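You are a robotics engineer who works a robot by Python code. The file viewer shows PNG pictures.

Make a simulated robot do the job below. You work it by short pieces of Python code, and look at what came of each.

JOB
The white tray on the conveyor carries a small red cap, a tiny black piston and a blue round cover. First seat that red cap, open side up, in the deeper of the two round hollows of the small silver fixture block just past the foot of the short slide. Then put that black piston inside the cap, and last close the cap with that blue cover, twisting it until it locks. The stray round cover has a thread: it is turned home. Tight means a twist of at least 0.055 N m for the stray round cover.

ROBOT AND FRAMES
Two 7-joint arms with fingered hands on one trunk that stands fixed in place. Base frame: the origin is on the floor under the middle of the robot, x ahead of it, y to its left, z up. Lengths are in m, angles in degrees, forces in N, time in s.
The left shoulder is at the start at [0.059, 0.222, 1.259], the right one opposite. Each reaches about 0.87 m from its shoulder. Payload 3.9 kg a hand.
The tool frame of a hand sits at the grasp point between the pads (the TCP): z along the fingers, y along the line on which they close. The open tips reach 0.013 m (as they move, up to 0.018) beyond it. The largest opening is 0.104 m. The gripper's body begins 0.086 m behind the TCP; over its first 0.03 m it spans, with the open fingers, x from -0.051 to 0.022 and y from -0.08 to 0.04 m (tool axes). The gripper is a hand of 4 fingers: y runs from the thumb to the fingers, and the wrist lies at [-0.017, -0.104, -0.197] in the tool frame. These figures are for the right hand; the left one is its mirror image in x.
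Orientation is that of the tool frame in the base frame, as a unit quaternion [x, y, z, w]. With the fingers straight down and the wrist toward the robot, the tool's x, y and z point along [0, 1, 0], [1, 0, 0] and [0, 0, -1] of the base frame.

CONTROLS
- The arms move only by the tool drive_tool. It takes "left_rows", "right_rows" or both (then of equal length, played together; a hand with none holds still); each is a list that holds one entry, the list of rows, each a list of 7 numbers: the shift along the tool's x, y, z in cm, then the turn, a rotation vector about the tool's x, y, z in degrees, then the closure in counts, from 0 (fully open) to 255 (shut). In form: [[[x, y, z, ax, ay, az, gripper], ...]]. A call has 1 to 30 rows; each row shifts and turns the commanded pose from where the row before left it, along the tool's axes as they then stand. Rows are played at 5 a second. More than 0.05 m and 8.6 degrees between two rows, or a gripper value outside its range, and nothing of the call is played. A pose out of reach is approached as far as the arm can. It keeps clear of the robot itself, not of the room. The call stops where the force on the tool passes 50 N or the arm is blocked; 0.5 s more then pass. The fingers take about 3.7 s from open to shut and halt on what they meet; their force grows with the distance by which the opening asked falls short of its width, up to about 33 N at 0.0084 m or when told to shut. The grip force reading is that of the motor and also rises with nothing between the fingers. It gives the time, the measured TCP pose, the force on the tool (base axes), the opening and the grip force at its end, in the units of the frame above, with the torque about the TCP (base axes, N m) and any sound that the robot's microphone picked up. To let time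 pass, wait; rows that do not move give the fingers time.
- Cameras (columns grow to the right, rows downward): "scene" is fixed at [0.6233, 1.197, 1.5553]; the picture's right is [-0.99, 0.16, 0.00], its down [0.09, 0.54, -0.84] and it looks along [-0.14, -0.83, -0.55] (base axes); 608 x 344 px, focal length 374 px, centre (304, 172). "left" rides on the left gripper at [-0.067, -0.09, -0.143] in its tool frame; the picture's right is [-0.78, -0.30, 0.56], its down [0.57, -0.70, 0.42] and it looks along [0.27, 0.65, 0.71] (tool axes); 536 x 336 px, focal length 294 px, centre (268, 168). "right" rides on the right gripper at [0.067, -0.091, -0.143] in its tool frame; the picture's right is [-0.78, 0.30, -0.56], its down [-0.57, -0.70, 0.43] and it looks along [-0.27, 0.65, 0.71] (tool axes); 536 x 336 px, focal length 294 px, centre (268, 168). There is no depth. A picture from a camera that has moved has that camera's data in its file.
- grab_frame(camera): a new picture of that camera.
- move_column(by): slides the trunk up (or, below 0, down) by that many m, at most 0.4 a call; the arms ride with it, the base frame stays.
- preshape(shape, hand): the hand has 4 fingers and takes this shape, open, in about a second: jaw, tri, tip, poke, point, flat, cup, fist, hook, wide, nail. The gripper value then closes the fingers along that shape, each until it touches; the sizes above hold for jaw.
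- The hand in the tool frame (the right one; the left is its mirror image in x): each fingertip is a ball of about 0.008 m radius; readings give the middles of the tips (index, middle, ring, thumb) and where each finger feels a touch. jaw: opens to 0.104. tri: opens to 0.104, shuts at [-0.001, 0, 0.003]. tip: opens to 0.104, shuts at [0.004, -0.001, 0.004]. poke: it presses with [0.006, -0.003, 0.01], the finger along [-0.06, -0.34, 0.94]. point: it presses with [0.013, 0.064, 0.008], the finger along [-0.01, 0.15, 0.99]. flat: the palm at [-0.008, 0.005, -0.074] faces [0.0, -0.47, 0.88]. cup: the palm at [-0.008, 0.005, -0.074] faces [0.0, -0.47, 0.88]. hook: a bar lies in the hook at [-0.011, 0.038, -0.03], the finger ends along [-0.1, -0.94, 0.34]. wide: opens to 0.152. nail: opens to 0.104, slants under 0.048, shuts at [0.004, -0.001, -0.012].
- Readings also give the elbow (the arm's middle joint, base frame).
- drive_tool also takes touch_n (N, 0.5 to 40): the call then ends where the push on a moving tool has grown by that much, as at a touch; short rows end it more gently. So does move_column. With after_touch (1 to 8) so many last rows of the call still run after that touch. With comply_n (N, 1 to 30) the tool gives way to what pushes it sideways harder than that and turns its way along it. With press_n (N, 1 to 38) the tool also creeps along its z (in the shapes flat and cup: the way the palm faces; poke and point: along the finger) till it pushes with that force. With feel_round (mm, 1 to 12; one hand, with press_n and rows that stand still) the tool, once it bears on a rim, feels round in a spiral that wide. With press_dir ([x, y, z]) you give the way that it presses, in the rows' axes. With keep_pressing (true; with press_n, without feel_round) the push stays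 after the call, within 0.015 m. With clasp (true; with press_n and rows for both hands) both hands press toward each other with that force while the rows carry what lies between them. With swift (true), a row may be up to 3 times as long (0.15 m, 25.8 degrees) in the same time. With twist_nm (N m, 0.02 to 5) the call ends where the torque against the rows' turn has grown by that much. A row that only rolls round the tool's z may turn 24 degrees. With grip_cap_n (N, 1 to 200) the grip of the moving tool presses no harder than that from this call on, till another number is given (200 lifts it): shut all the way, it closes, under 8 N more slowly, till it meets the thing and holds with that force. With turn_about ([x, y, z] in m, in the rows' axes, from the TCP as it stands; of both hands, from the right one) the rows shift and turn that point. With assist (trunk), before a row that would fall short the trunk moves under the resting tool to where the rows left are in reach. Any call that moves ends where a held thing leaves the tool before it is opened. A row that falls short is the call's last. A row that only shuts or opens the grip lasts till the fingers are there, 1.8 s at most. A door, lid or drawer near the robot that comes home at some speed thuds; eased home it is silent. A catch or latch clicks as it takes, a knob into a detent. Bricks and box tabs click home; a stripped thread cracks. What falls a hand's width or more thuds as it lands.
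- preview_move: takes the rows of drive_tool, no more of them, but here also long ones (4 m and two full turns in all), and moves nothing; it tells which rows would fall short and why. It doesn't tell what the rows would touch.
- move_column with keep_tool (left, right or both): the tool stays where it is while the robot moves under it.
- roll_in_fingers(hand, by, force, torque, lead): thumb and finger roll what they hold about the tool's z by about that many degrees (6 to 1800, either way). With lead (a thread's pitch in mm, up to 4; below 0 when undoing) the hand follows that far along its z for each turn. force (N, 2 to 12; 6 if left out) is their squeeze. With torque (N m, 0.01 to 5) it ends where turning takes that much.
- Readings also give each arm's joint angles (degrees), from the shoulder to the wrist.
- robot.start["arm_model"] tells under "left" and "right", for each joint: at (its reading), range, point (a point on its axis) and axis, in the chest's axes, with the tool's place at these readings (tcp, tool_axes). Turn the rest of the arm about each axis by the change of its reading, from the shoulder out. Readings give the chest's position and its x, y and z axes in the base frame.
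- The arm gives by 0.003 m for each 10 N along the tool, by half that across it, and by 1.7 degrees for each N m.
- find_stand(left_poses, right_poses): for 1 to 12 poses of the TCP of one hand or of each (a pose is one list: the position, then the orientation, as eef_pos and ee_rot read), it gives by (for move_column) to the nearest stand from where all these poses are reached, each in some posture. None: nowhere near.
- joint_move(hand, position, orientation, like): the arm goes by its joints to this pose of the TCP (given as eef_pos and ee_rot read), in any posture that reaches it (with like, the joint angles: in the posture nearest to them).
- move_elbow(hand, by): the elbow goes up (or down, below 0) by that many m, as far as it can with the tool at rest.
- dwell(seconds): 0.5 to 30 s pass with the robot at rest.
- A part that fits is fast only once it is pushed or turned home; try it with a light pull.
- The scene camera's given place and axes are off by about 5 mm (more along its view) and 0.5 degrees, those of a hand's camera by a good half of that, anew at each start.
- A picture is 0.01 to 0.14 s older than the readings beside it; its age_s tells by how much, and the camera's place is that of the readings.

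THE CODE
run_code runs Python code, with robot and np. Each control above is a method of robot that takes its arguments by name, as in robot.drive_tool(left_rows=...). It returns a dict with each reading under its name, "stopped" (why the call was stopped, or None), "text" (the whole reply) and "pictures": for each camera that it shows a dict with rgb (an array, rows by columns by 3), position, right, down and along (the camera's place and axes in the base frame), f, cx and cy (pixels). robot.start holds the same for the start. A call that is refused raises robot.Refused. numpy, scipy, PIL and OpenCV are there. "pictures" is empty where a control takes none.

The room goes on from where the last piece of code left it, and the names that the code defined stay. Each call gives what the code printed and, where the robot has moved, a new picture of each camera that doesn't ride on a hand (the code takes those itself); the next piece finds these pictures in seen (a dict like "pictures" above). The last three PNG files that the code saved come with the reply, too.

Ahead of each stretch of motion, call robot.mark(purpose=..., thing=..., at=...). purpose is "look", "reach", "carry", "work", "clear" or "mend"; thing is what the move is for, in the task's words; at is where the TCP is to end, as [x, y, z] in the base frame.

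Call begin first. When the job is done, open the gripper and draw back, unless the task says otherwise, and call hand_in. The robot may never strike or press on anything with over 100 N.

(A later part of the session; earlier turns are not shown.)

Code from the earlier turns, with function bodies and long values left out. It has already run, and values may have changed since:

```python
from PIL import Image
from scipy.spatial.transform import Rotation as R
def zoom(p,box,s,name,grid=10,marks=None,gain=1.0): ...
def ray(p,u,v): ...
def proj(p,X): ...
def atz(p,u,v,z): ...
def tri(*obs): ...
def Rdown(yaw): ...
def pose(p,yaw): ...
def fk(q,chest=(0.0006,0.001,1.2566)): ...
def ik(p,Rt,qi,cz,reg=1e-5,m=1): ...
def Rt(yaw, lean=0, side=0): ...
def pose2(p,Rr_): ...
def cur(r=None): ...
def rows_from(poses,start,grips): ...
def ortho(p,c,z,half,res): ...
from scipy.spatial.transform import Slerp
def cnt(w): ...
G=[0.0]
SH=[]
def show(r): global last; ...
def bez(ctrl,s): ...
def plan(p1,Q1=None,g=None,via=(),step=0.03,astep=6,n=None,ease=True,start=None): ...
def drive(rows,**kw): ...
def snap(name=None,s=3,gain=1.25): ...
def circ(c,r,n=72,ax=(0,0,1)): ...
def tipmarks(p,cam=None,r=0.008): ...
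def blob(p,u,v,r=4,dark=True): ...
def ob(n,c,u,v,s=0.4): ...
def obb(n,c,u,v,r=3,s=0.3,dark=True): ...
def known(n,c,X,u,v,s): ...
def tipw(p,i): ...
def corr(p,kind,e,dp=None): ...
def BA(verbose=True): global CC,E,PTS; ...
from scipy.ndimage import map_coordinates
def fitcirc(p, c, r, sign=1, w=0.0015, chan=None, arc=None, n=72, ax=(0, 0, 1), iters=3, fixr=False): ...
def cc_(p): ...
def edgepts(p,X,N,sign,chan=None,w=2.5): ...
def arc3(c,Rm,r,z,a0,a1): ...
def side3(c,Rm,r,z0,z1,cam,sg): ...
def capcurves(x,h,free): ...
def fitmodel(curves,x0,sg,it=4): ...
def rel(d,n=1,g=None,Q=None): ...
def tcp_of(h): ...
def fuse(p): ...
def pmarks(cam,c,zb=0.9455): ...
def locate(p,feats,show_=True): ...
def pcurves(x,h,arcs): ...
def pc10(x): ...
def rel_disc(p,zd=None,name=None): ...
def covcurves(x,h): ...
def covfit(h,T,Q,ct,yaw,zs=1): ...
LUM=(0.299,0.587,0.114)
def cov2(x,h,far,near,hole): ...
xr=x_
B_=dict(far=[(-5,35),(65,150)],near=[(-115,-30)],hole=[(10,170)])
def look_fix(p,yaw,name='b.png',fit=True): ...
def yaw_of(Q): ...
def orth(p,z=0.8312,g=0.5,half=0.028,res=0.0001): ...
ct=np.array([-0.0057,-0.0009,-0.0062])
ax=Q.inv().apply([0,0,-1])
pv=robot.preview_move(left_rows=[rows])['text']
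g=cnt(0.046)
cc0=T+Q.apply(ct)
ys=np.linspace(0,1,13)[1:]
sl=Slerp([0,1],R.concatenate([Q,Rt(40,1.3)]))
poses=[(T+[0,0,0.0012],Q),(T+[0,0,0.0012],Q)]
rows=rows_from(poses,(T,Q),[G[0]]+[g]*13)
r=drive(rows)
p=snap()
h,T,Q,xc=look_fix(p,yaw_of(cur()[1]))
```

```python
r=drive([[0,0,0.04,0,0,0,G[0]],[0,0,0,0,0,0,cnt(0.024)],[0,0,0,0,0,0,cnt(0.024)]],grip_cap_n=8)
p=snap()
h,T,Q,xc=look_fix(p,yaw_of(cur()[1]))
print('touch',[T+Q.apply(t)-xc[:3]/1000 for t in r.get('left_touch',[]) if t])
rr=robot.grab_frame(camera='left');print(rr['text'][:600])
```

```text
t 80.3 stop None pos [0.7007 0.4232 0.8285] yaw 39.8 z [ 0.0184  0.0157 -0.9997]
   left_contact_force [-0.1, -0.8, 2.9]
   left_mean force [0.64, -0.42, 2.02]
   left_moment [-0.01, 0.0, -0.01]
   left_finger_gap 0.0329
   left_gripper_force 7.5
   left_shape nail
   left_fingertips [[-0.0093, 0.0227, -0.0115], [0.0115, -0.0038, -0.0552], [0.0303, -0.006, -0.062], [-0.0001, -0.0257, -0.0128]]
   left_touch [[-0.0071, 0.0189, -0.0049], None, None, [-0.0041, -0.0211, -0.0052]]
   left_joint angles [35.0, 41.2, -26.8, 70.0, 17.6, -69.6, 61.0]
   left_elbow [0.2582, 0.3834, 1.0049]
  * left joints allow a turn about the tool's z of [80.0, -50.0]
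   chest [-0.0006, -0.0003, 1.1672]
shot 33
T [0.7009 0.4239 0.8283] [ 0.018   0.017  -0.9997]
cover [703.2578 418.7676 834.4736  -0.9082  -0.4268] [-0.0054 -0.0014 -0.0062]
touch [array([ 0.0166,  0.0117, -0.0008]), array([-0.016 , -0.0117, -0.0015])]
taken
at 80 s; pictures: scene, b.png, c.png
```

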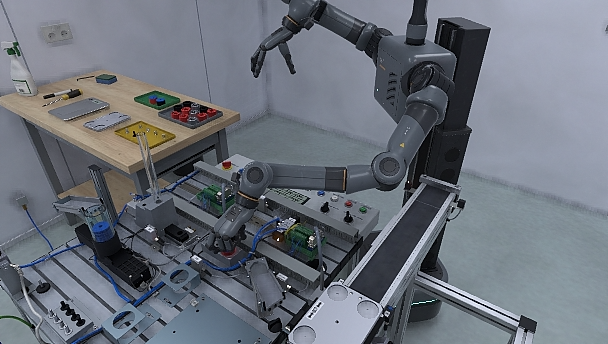

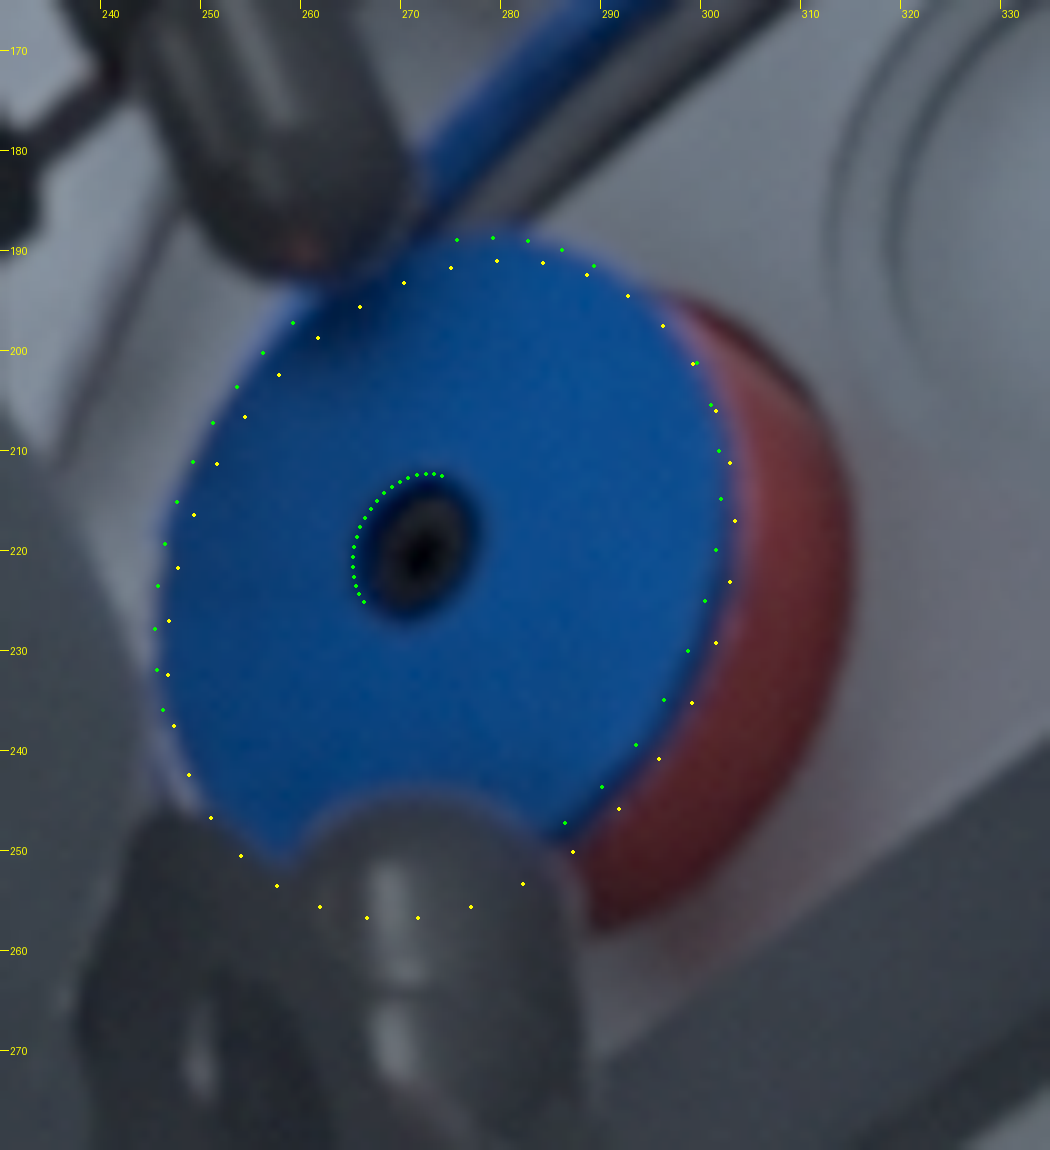

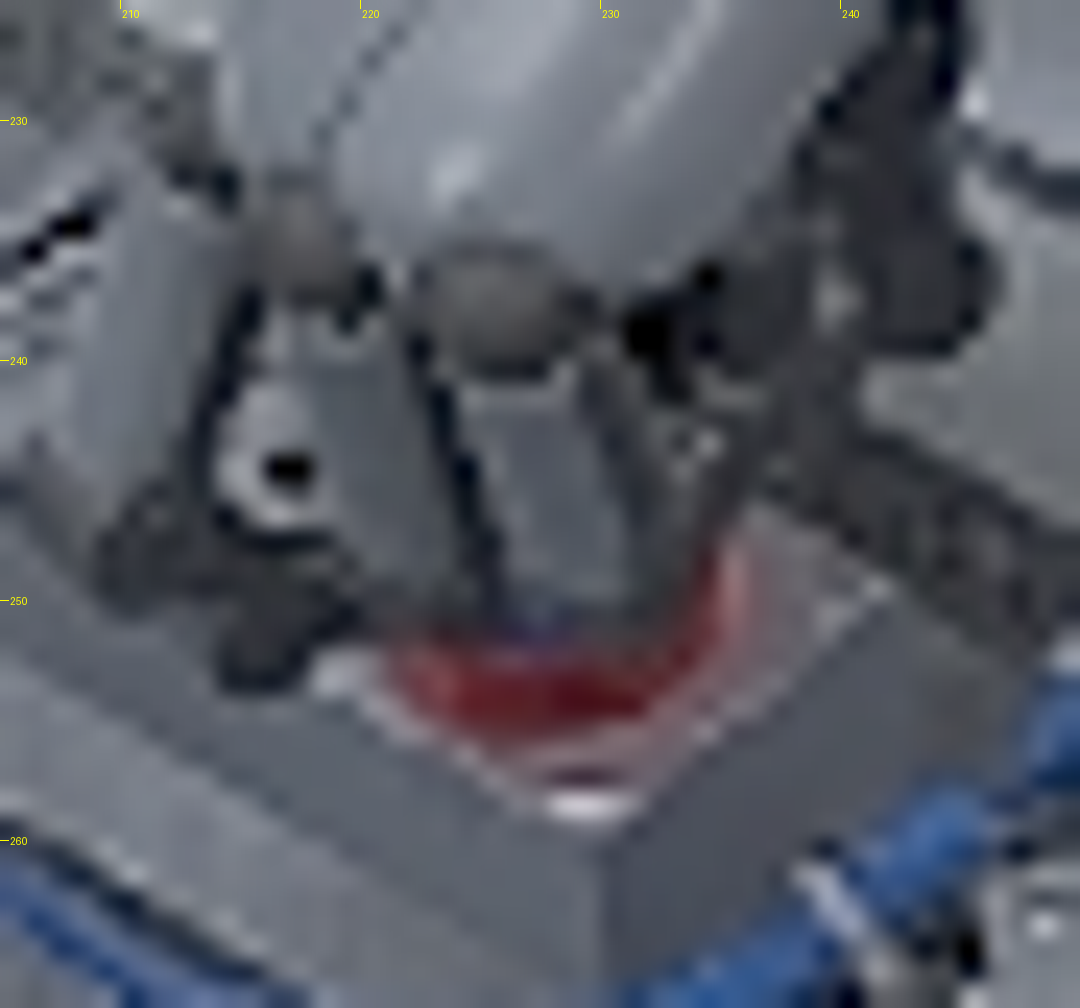

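```python
ct=np.array([-0.0055,-0.0012,-0.0062])
ax=Q.inv().apply([0,0,-1]);print(ax)
robot.mark(purpose='work',thing='blue round cover',at=[0.704,0.424,0.828])
rows=[[0,0,0,*map(float,ax*2.0),G[0]] for _ in range(22)]
r=drive(rows,turn_about=list(map(float,ct)),press_n=5,twist_nm=0.09)
print([l for l in r['text'].split('\n') if not l.startswith(('left_','right_','chest','trunk'))])
p=snap()
def look_fix(p,yaw,name='b.png'):
    h,T,Q=locate(p,[(PTS['shal'],10 if yaw>0 else 8)],False);h['yaw']=yaw
    print('T',T,Q.apply([0,0,1]))
    x,sd=fitmodel(lambda x:cov2(x,h,**B_),np.r_[(T+Q.apply(ct))*1000,0,0,xr[5:]],np.array([2,2,.3,8,8,.01,.01,.01]),it=6);print('cover',x[:5],Q.inv().apply(x[:3]/1000-T))
    zoom(p,(230,165,335,280),10,name,gain=1.5)
    zoom(p['scene'],(205,225,250,267),24,'c.png',gain=1.5)
    return h,T,Q,x
h,T,Q,xc=look_fix(p,yaw_of(cur()[1]))
zoom(robot.grab_frame(camera='right')['pictures']['right'],(0,220,180,320),6,'a.png')
```

```text
[-0.0015 -0.0247  0.9997]
t 85.1 stop None pos [0.7064 0.4245 0.828 ] yaw -4.0 z [ 0.0268 -0.0023 -0.9996]
   left_contact_force [0.7, 0.3, 4.6]
   left_moment [-0.04, -0.04, 0.07]
   left_finger_gap 0.0328
   left_gripper_force 7.7
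   left_shape nail
   left_fingertips [[-0.0093, 0.0227, -0.0115], [0.0113, -0.0036, -0.0576], [0.03, -0.0052, -0.0635], [-0.001, -0.0259, -0.0131]]
   left_touch [[-0.0063, 0.0184, -0.0044], None, None, [-0.005, -0.0217, -0.0055]]
   left_joint angles [34.7, 49.3, -25.1, 68.7, 52.9, -52.3, 6.1]
   left_elbow [0.2484, 0.4175, 1.0257]
  * left joints allow a turn about the tool's z of [40.0, -100.0]
   chest [-0.0007, -0.0, 1.1657]
['time: 85.1', "left joints allow a turn about the tool's z of: [40.0, -100.0]"]
shot 34
T [0.7054 0.4247 0.8277] [ 0.0269 -0.0022 -0.9996]
cover [703.7145 418.9505 833.9813  -0.4088   0.7641] [-0.0058 -0.0011 -0.0063]
at 85 s; pictures: scene, b.png, c.png, a.png
```

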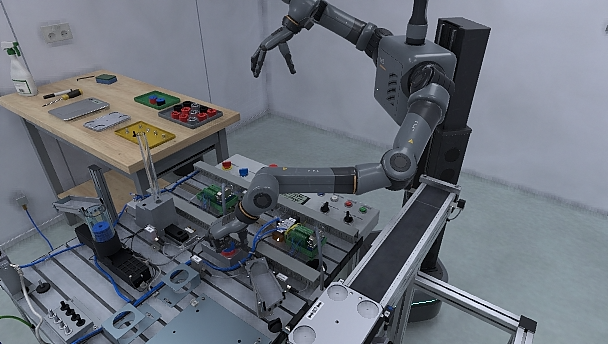

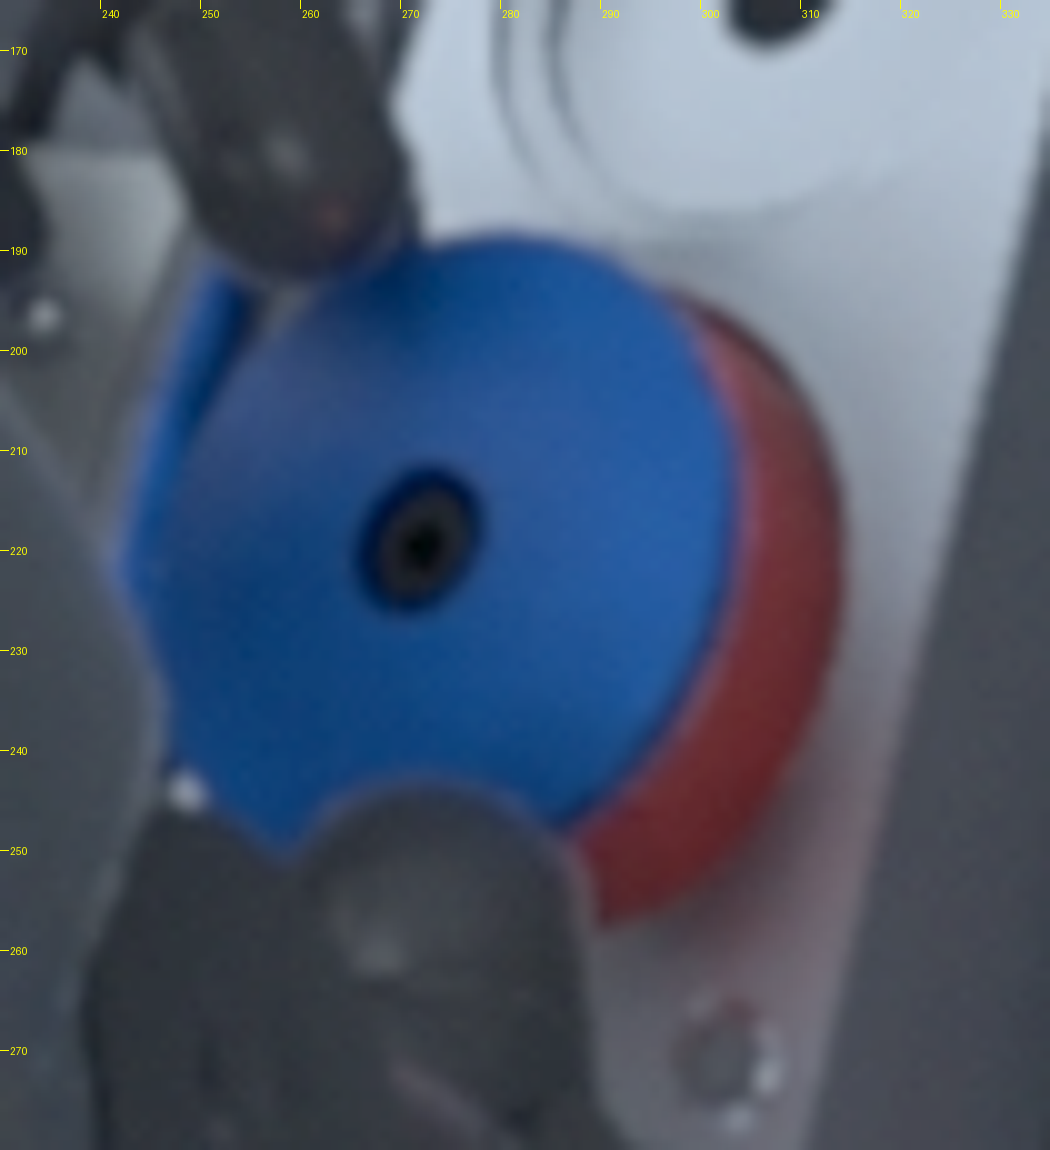

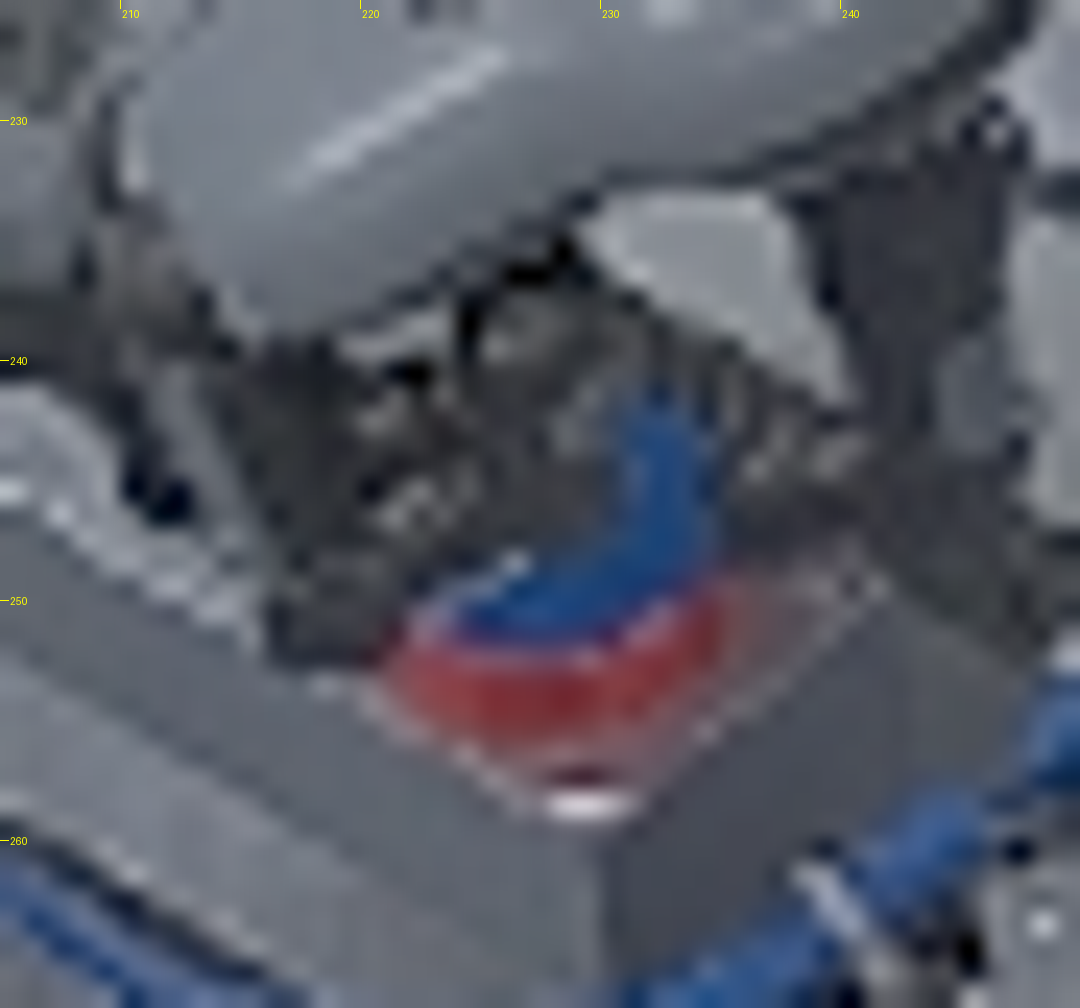

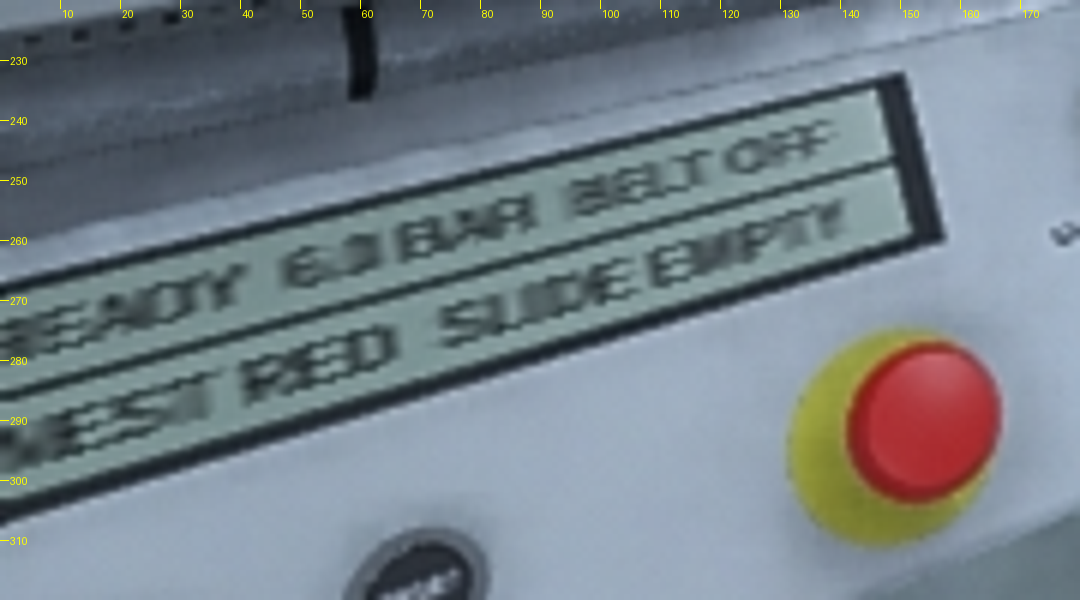

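```python
def meanM(n=4):
    Ms=[];Fs=[]
    for _ in range(n):
        r_=robot.dwell(seconds=0.5);Ms.append(r_['left_moment']);Fs.append(r_.get('left_mean force',r_['left_contact_force']))
    print(np.array(Ms)[:,2],np.mean(Ms,0),np.mean(Fs,0));return r_
r_=meanM()
ims=[]
for k in (30,31,32,33,34):
    p_=SH[k];yw=yaw_of(p_['Q'])
    h_,T_,Q_=locate(p_,[(PTS['shal'],10 if yw>0 else 8)],False)
    c=T_+Q_.apply(ct)
    c,rr_,e_=fitcirc(h_,c,0.0042,1,w=0.0012,chan=(0,0.5,1))
    u,v=proj(h_,c)
    g=p_['rgb'].astype(float)@np.array(LUM)
    from scipy.ndimage import gaussian_filter
    gg=gaussian_filter(g,0.7)
    yy,xx=np.mgrid[-2.2:2.2:.05,-1.5:2.5:.05]
    val=map_coordinates(gg,[v+yy-.5,u+xx-.5],order=3);i=val.argmin()
    du,dv=xx.ravel()[i],yy.ravel()[i]
    print(k,round(yw),'hole',c,'px off',round(du,2),round(dv,2),[np.round((atz(h_,u+du,v+dv,c[2]-d)-c)[:2]*1000,2) for d in (0,0.0005,0.001,0.0015)])
    im=ortho(h_,c,c[2],0.007,0.00004).astype(float);ims.append((255*(im.clip(0,255)/255)**0.5).astype(np.uint8))
Image.fromarray(np.hstack(ims)).save('a.png')
```

```text
[0.04 0.03 0.   0.04] [-0.04   -0.03    0.0275] [-0.1775 -0.24    4.895 ]
30 -19 hole [0.7035 0.4182 0.8346] px off 1.2 -0.4 [array([-0.49, -0.68]), array([-0.08, -0.58]), array([ 0.34, -0.48]), array([ 0.75, -0.38])]
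31 -34 hole [0.7041 0.4181 0.8336] px off 0.95 -0.2 [array([-0.56, -0.36]), array([-0.13, -0.37]), array([ 0.3 , -0.38]), array([ 0.72, -0.39])]
32 40 hole [0.7032 0.4182 0.8344] px off 0.45 1.05 [array([-0.57, -0.53]), array([-0.45, -0.13]), array([-0.33,  0.26]), array([-0.21,  0.65])]
33 40 hole [0.7032 0.4185 0.8345] px off 0.35 0.95 [array([-0.52, -0.44]), array([-0.4 , -0.04]), array([-0.28,  0.35]), array([-0.17,  0.75])]
34 -4 hole [0.7036 0.4189 0.8338] px off 0.35 0.75 [array([-0.57, -0.01]), array([-0.21,  0.19]), array([0.15, 0.39]), array([0.51, 0.6 ])]
at 87 s; pictures: scene, a.png
```

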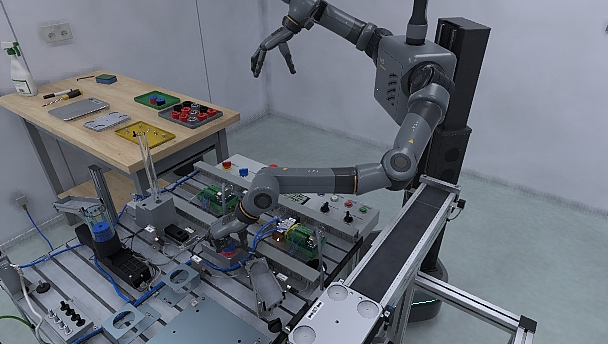

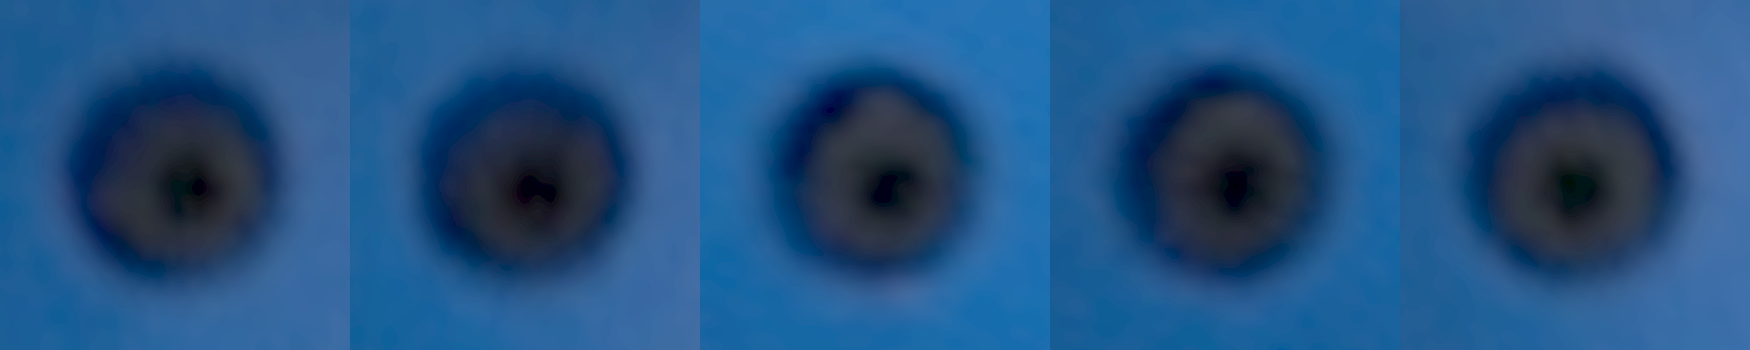

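```python
last=r_
ax=Q.inv().apply([0,0,-1]);print(ax)
rows=[[0,0,0,0,0,0,G[0]]]*3+[[0,0,0,*map(float,ax*2.0),G[0]] for _ in range(14)]
r=drive(rows,turn_about=list(map(float,ct)),press_n=13,twist_nm=0.08,grip_cap_n=11)
print([l for l in r['text'].split('\n') if not l.startswith(('left_','right_','chest','trunk'))])
p=snap()
h,T,Q,xc=look_fix(p,yaw_of(cur()[1]))
print('touch',[T+Q.apply(t)-xc[:3]/1000 for t in r.get('left_touch',[]) if t])
def rodoff(p_):
    yw=yaw_of(p_['Q'])
    h_,T_,Q_=locate(p_,[(PTS['shal'],10 if yw>0 else 8)],False)
    c=np.array([0.7036,0.4186,0.8341])
    c,rr_,e_=fitcirc(h_,c,0.0042,1,w=0.0015,chan=(0,0.5,1),iters=5)
    u,v=proj(h_,c)
    gg=gaussian_filter(p_['rgb'].astype(float)@np.array(LUM),0.7)
    yy,xx=np.mgrid[-2.2:2.2:.05,-2:2.5:.05]
    val=map_coordinates(gg,[v+yy-.5,u+xx-.5],order=3);i=val.argmin()
    d=(atz(h_,u+xx.ravel()[i],v+yy.ravel()[i],c[2])-c)[:2]*1000
    print('yaw',round(yw),'hole',c,'rod off',np.round(d,2),'angle',round(np.degrees(np.arctan2(d[1],d[0]))%360))
    im=ortho(h_,c,c[2],0.007,0.00004).astype(float);return (255*(im.clip(0,255)/255)**0.5).astype(np.uint8)
Image.fromarray(np.hstack([rodoff(SH[k]) for k in (33,34,35)])).save('a.png')
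```

```text
[ 0.0003 -0.0269  0.9996]
t 92.9 stop None pos [0.7083 0.4218 0.8267] yaw -31.9 z [ 0.0239 -0.0142 -0.9996]
   left_contact_force [0.3, 0.8, 13.0]
   left_moment [-0.06, 0.07, 0.06]
   left_finger_gap 0.035
   left_gripper_force 4.8
   left_shape nail
   left_fingertips [[-0.0082, 0.0242, -0.0133], [0.0106, -0.0028, -0.053], [0.0296, -0.005, -0.0611], [-0.0004, -0.0261, -0.0144]]
   left_touch [[-0.0069, 0.0189, -0.0072], None, None, [-0.003, -0.0199, -0.007]]
   left_joint angles [45.9, 46.3, -23.1, 48.4, 78.4, -60.3, -42.2]
   left_elbow [0.2903, 0.3903, 1.0577]
  * left joints allow a turn about the tool's z of [10.0, -120.0]
   chest [-0.0017, -0.0009, 1.1656]
['time: 92.9', "left joints allow a turn about the tool's z of: [10.0, -120.0]"]
shot 35
T [0.7077 0.4219 0.8269] [ 0.0241 -0.0149 -0.9996]
cover [704.87   417.4669 833.1732  -0.9519   0.5044] [-0.0053  0.0001 -0.0063]
touch [array([ 0.015 , -0.0113,  0.0014]), array([-0.0158,  0.0125,  0.0001])]
yaw 40 hole [0.7033 0.4188 0.8341] rod off [-0.52 -0.44] angle 220
yaw -4 hole [0.7034 0.4188 0.8341] rod off [-0.57 -0.01] angle 181
yaw -32 hole [0.704  0.4175 0.8341] rod off [-0.72  0.03] angle 178
at 93 s; pictures: scene, b.png, c.png, a.png
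```

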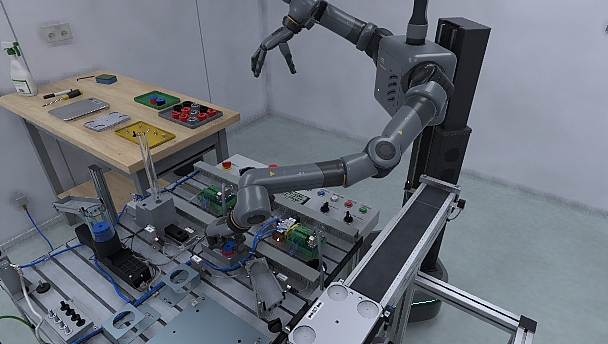

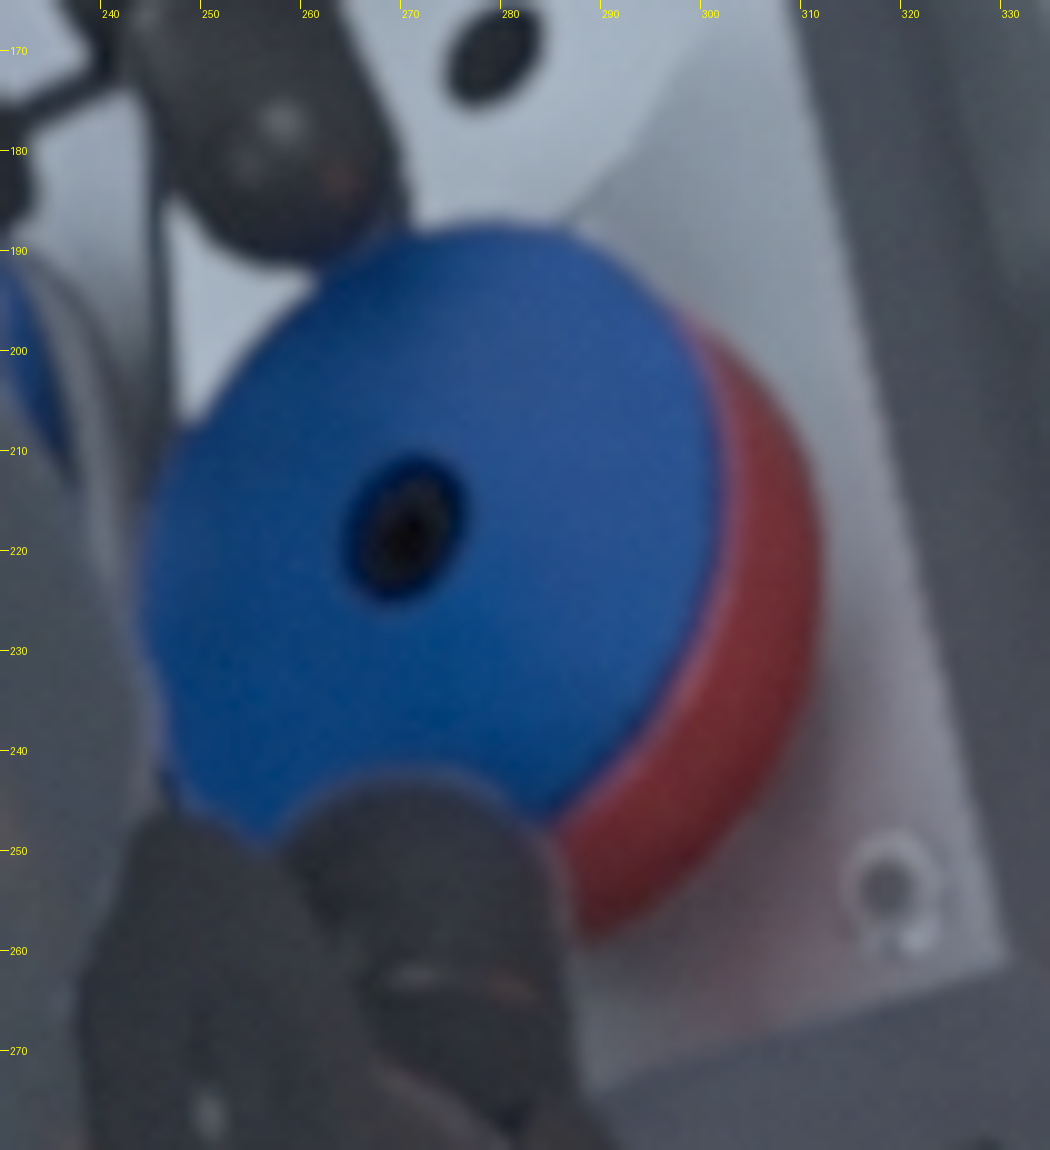

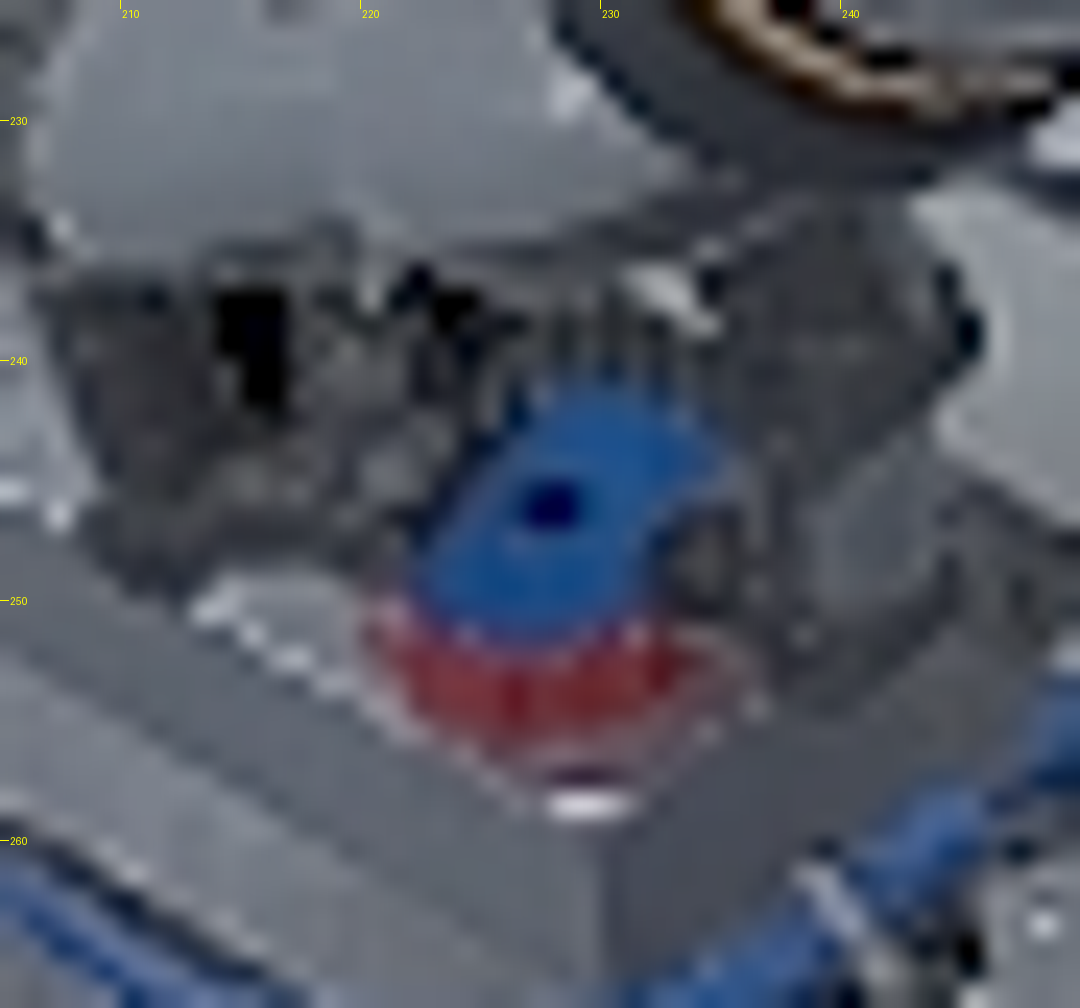

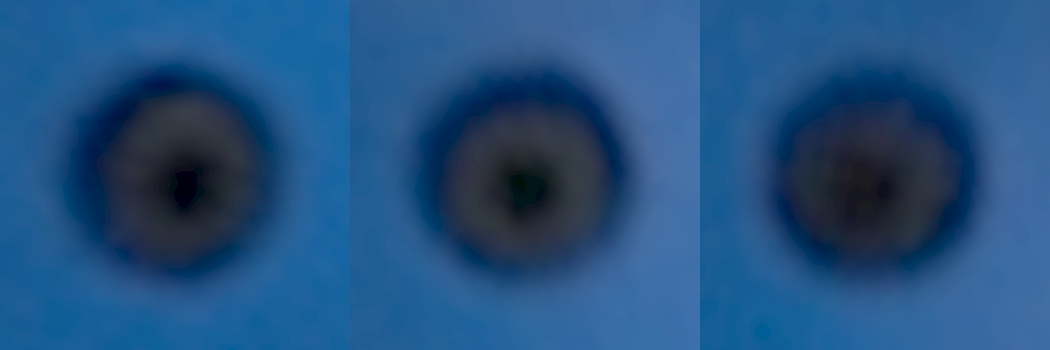

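```python
r_=meanM(5);last=r_
def avg(cam,n=12):
    ps=[robot.grab_frame(camera=cam)['pictures'][cam] for _ in range(n)]
    a=np.array([q['rgb'] for q in ps]).astype(float);print(cam,'frame noise',a.std(0).mean())
    o=dict(ps[0]);o['rgb']=a.mean(0);return o
pa=avg('left');pa['tcp'],pa['Q']=cur();sa=avg('scene')
Image.fromarray(np.hstack([rodoff(SH[35]),rodoff(pa)])).save('a.png')
zoom(pa,(235,180,325,270),12,'b.png',gain=1.5)
zoom(sa,(212,235,244,262),32,'c.png',gain=1.3)
AV=[(pa,sa)]
```

```text
[0.07 0.1  0.1  0.09 0.1 ] [-0.114  0.058  0.092] [ 0.988  0.484 12.966]
left frame noise 3.361058046254629
scene frame noise 0.7169976119867018
yaw -32 hole [0.704  0.4175 0.8341] rod off [-0.72  0.03] angle 178
yaw -32 hole [0.704  0.4175 0.8341] rod off [-0.65  0.33] angle 153
at 95 s; pictures: scene, a.png, b.png, c.png
```

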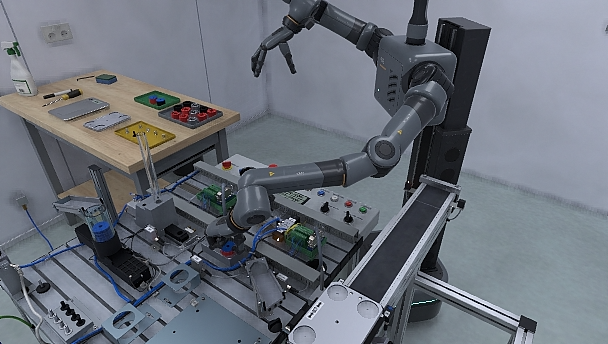

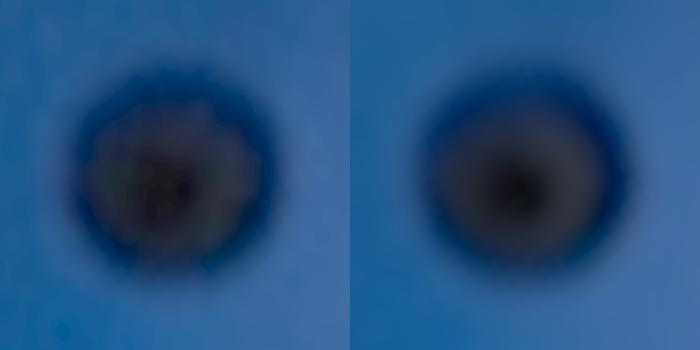

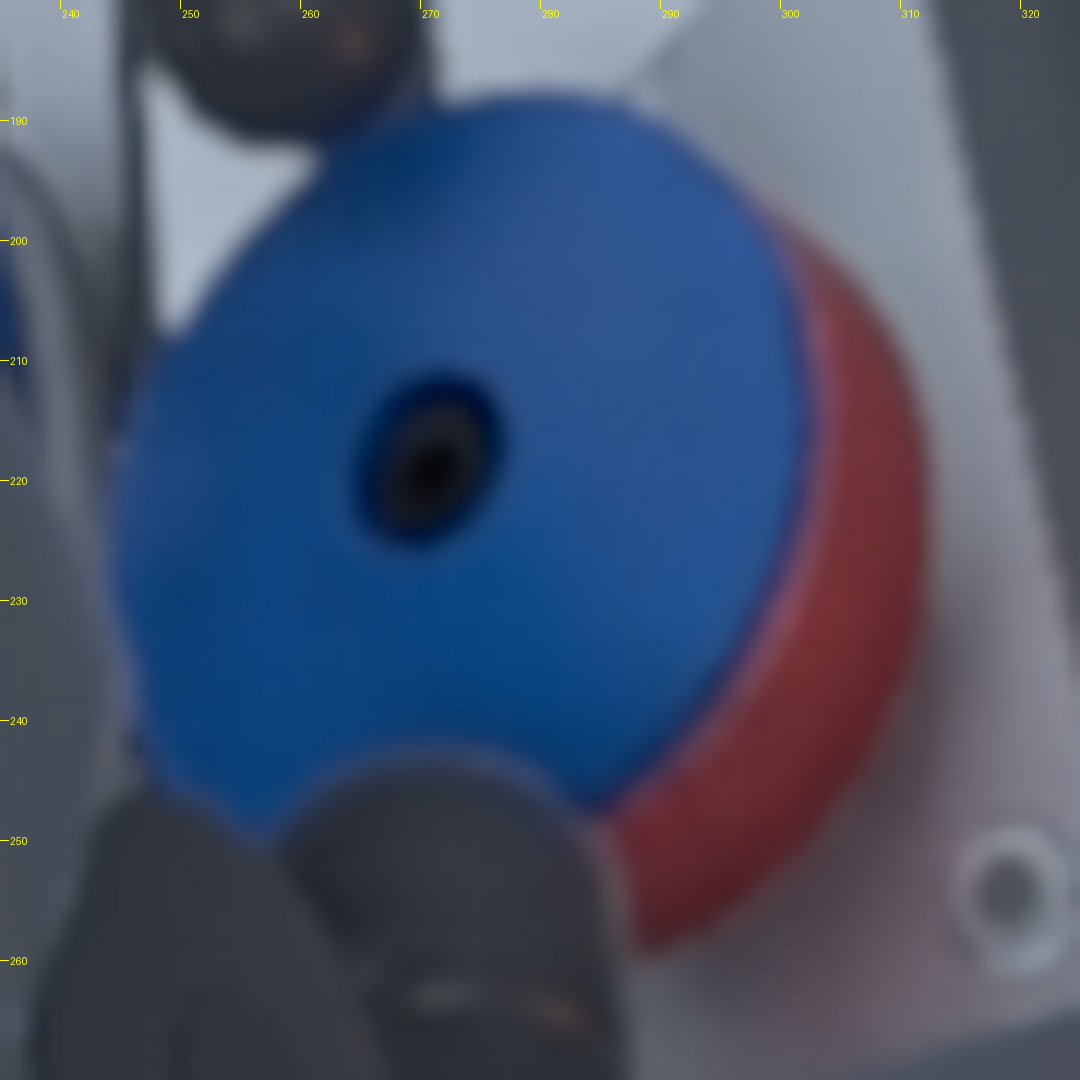

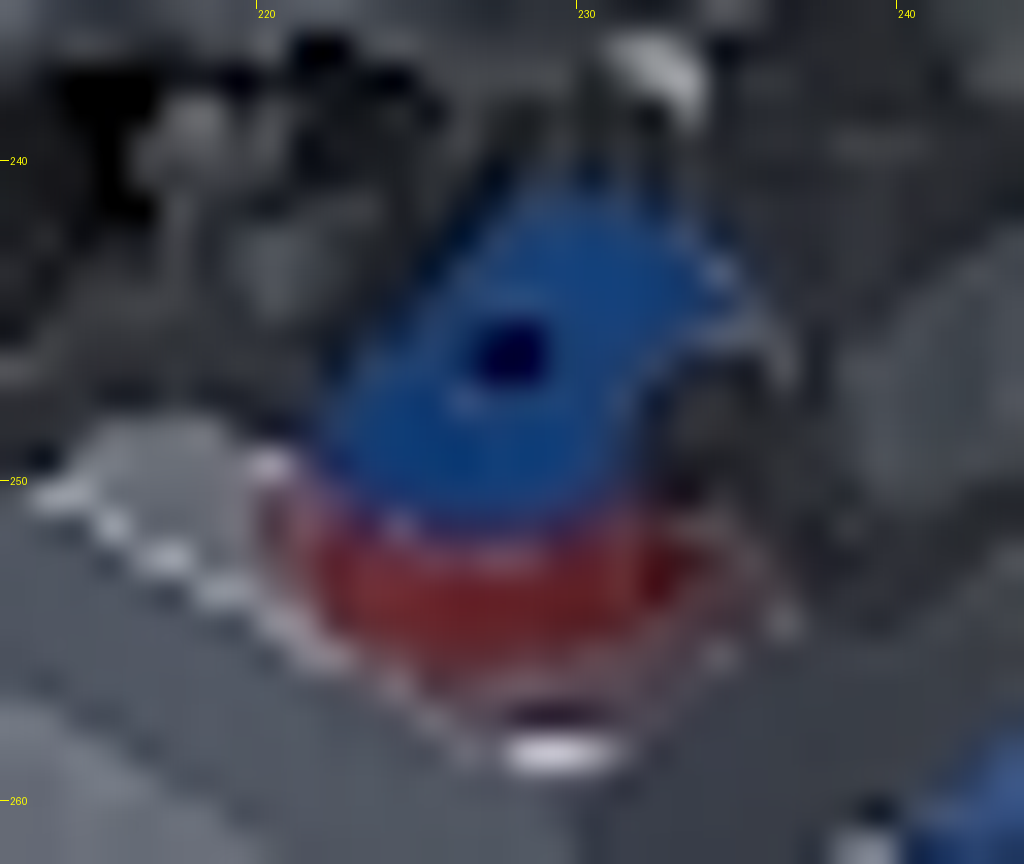

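```python
def darkmin(p_,u,v,w=2.0,s=0.8):
    gg=gaussian_filter(p_['rgb'].astype(float)@np.array(LUM),s)
    yy,xx=np.mgrid[-w:w:.04,-w:w:.04]
    val=map_coordinates(gg,[v+yy-.5,u+xx-.5],order=3);i=val.argmin()
    return u+xx.ravel()[i],v+yy.ravel()[i]
obs=[]
for k,uv,arc in ((18,(283.2,229.6),[(-110,130)]),(20,(270+603/11,190+577/11),[(0,360)]),(26,(305.7,236.9),[(-190,40)])):
    h_=locate(SH[k],[(PTS['shal'],11)],False)[0]
    c0=np.array([0.703,0.419,0.8298])
    b1=fitcirc(h_,c0,0.00977,1,arc=arc,fixr=True)[0];b2=fitcirc(h_,c0,0.0126,-1,arc=arc,fixr=True)[0]
    b=(b1+b2)/2
    hh=dict(h_);hh['position']=h_['position']-b
    u,v=darkmin(SH[k],*uv)
    obs.append((hh,u,v))
    print(k,b1,b2,[np.round(atz(hh,u,v,dz/1000)[:2]*1000,2) for dz in (2,3,4,5)])
X,res=tri(*obs);print(X*1000,res,np.degrees(np.arctan2(X[1],X[0]))%360)
ims=[]
for k in (27,28,29):
    p_=SH[k];a=p_['rgb'][185:265,275:325].astype(float)
    a=255*(a/255)**0.5
    ims.append(np.array(Image.fromarray(a.astype(np.uint8)).resize((600,960),Image.LANCZOS)))
Image.fromarray(np.hstack(ims)).save('a.png')
zoom(pa,(40,40,125,110),14,'b.png',gain=1.3)
```

```text
18 [0.703  0.4186 0.8298] [0.703  0.4186 0.8298] [array([1. , 1.5]), array([0.88, 0.79]), array([0.75, 0.08]), array([ 0.62, -0.64])]
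20 [0.7031 0.4189 0.8298] [0.7032 0.419  0.8298] [array([0.96, 1.14]), array([0.84, 0.62]), array([0.72, 0.1 ]), array([ 0.6 , -0.42])]
26 [0.7025 0.4193 0.8298] [0.7026 0.4193 0.8298] [array([0.  , 1.28]), array([0.25, 0.69]), array([0.5, 0.1]), array([ 0.74, -0.49])]
[ 0.6583 -0.2349  4.5402] [array([-0.11,  0.01]), array([0.07, 0.02]), array([ 0.04, -0.01])] 340.36073095126926
at 95 s; pictures: a.png, b.png
```

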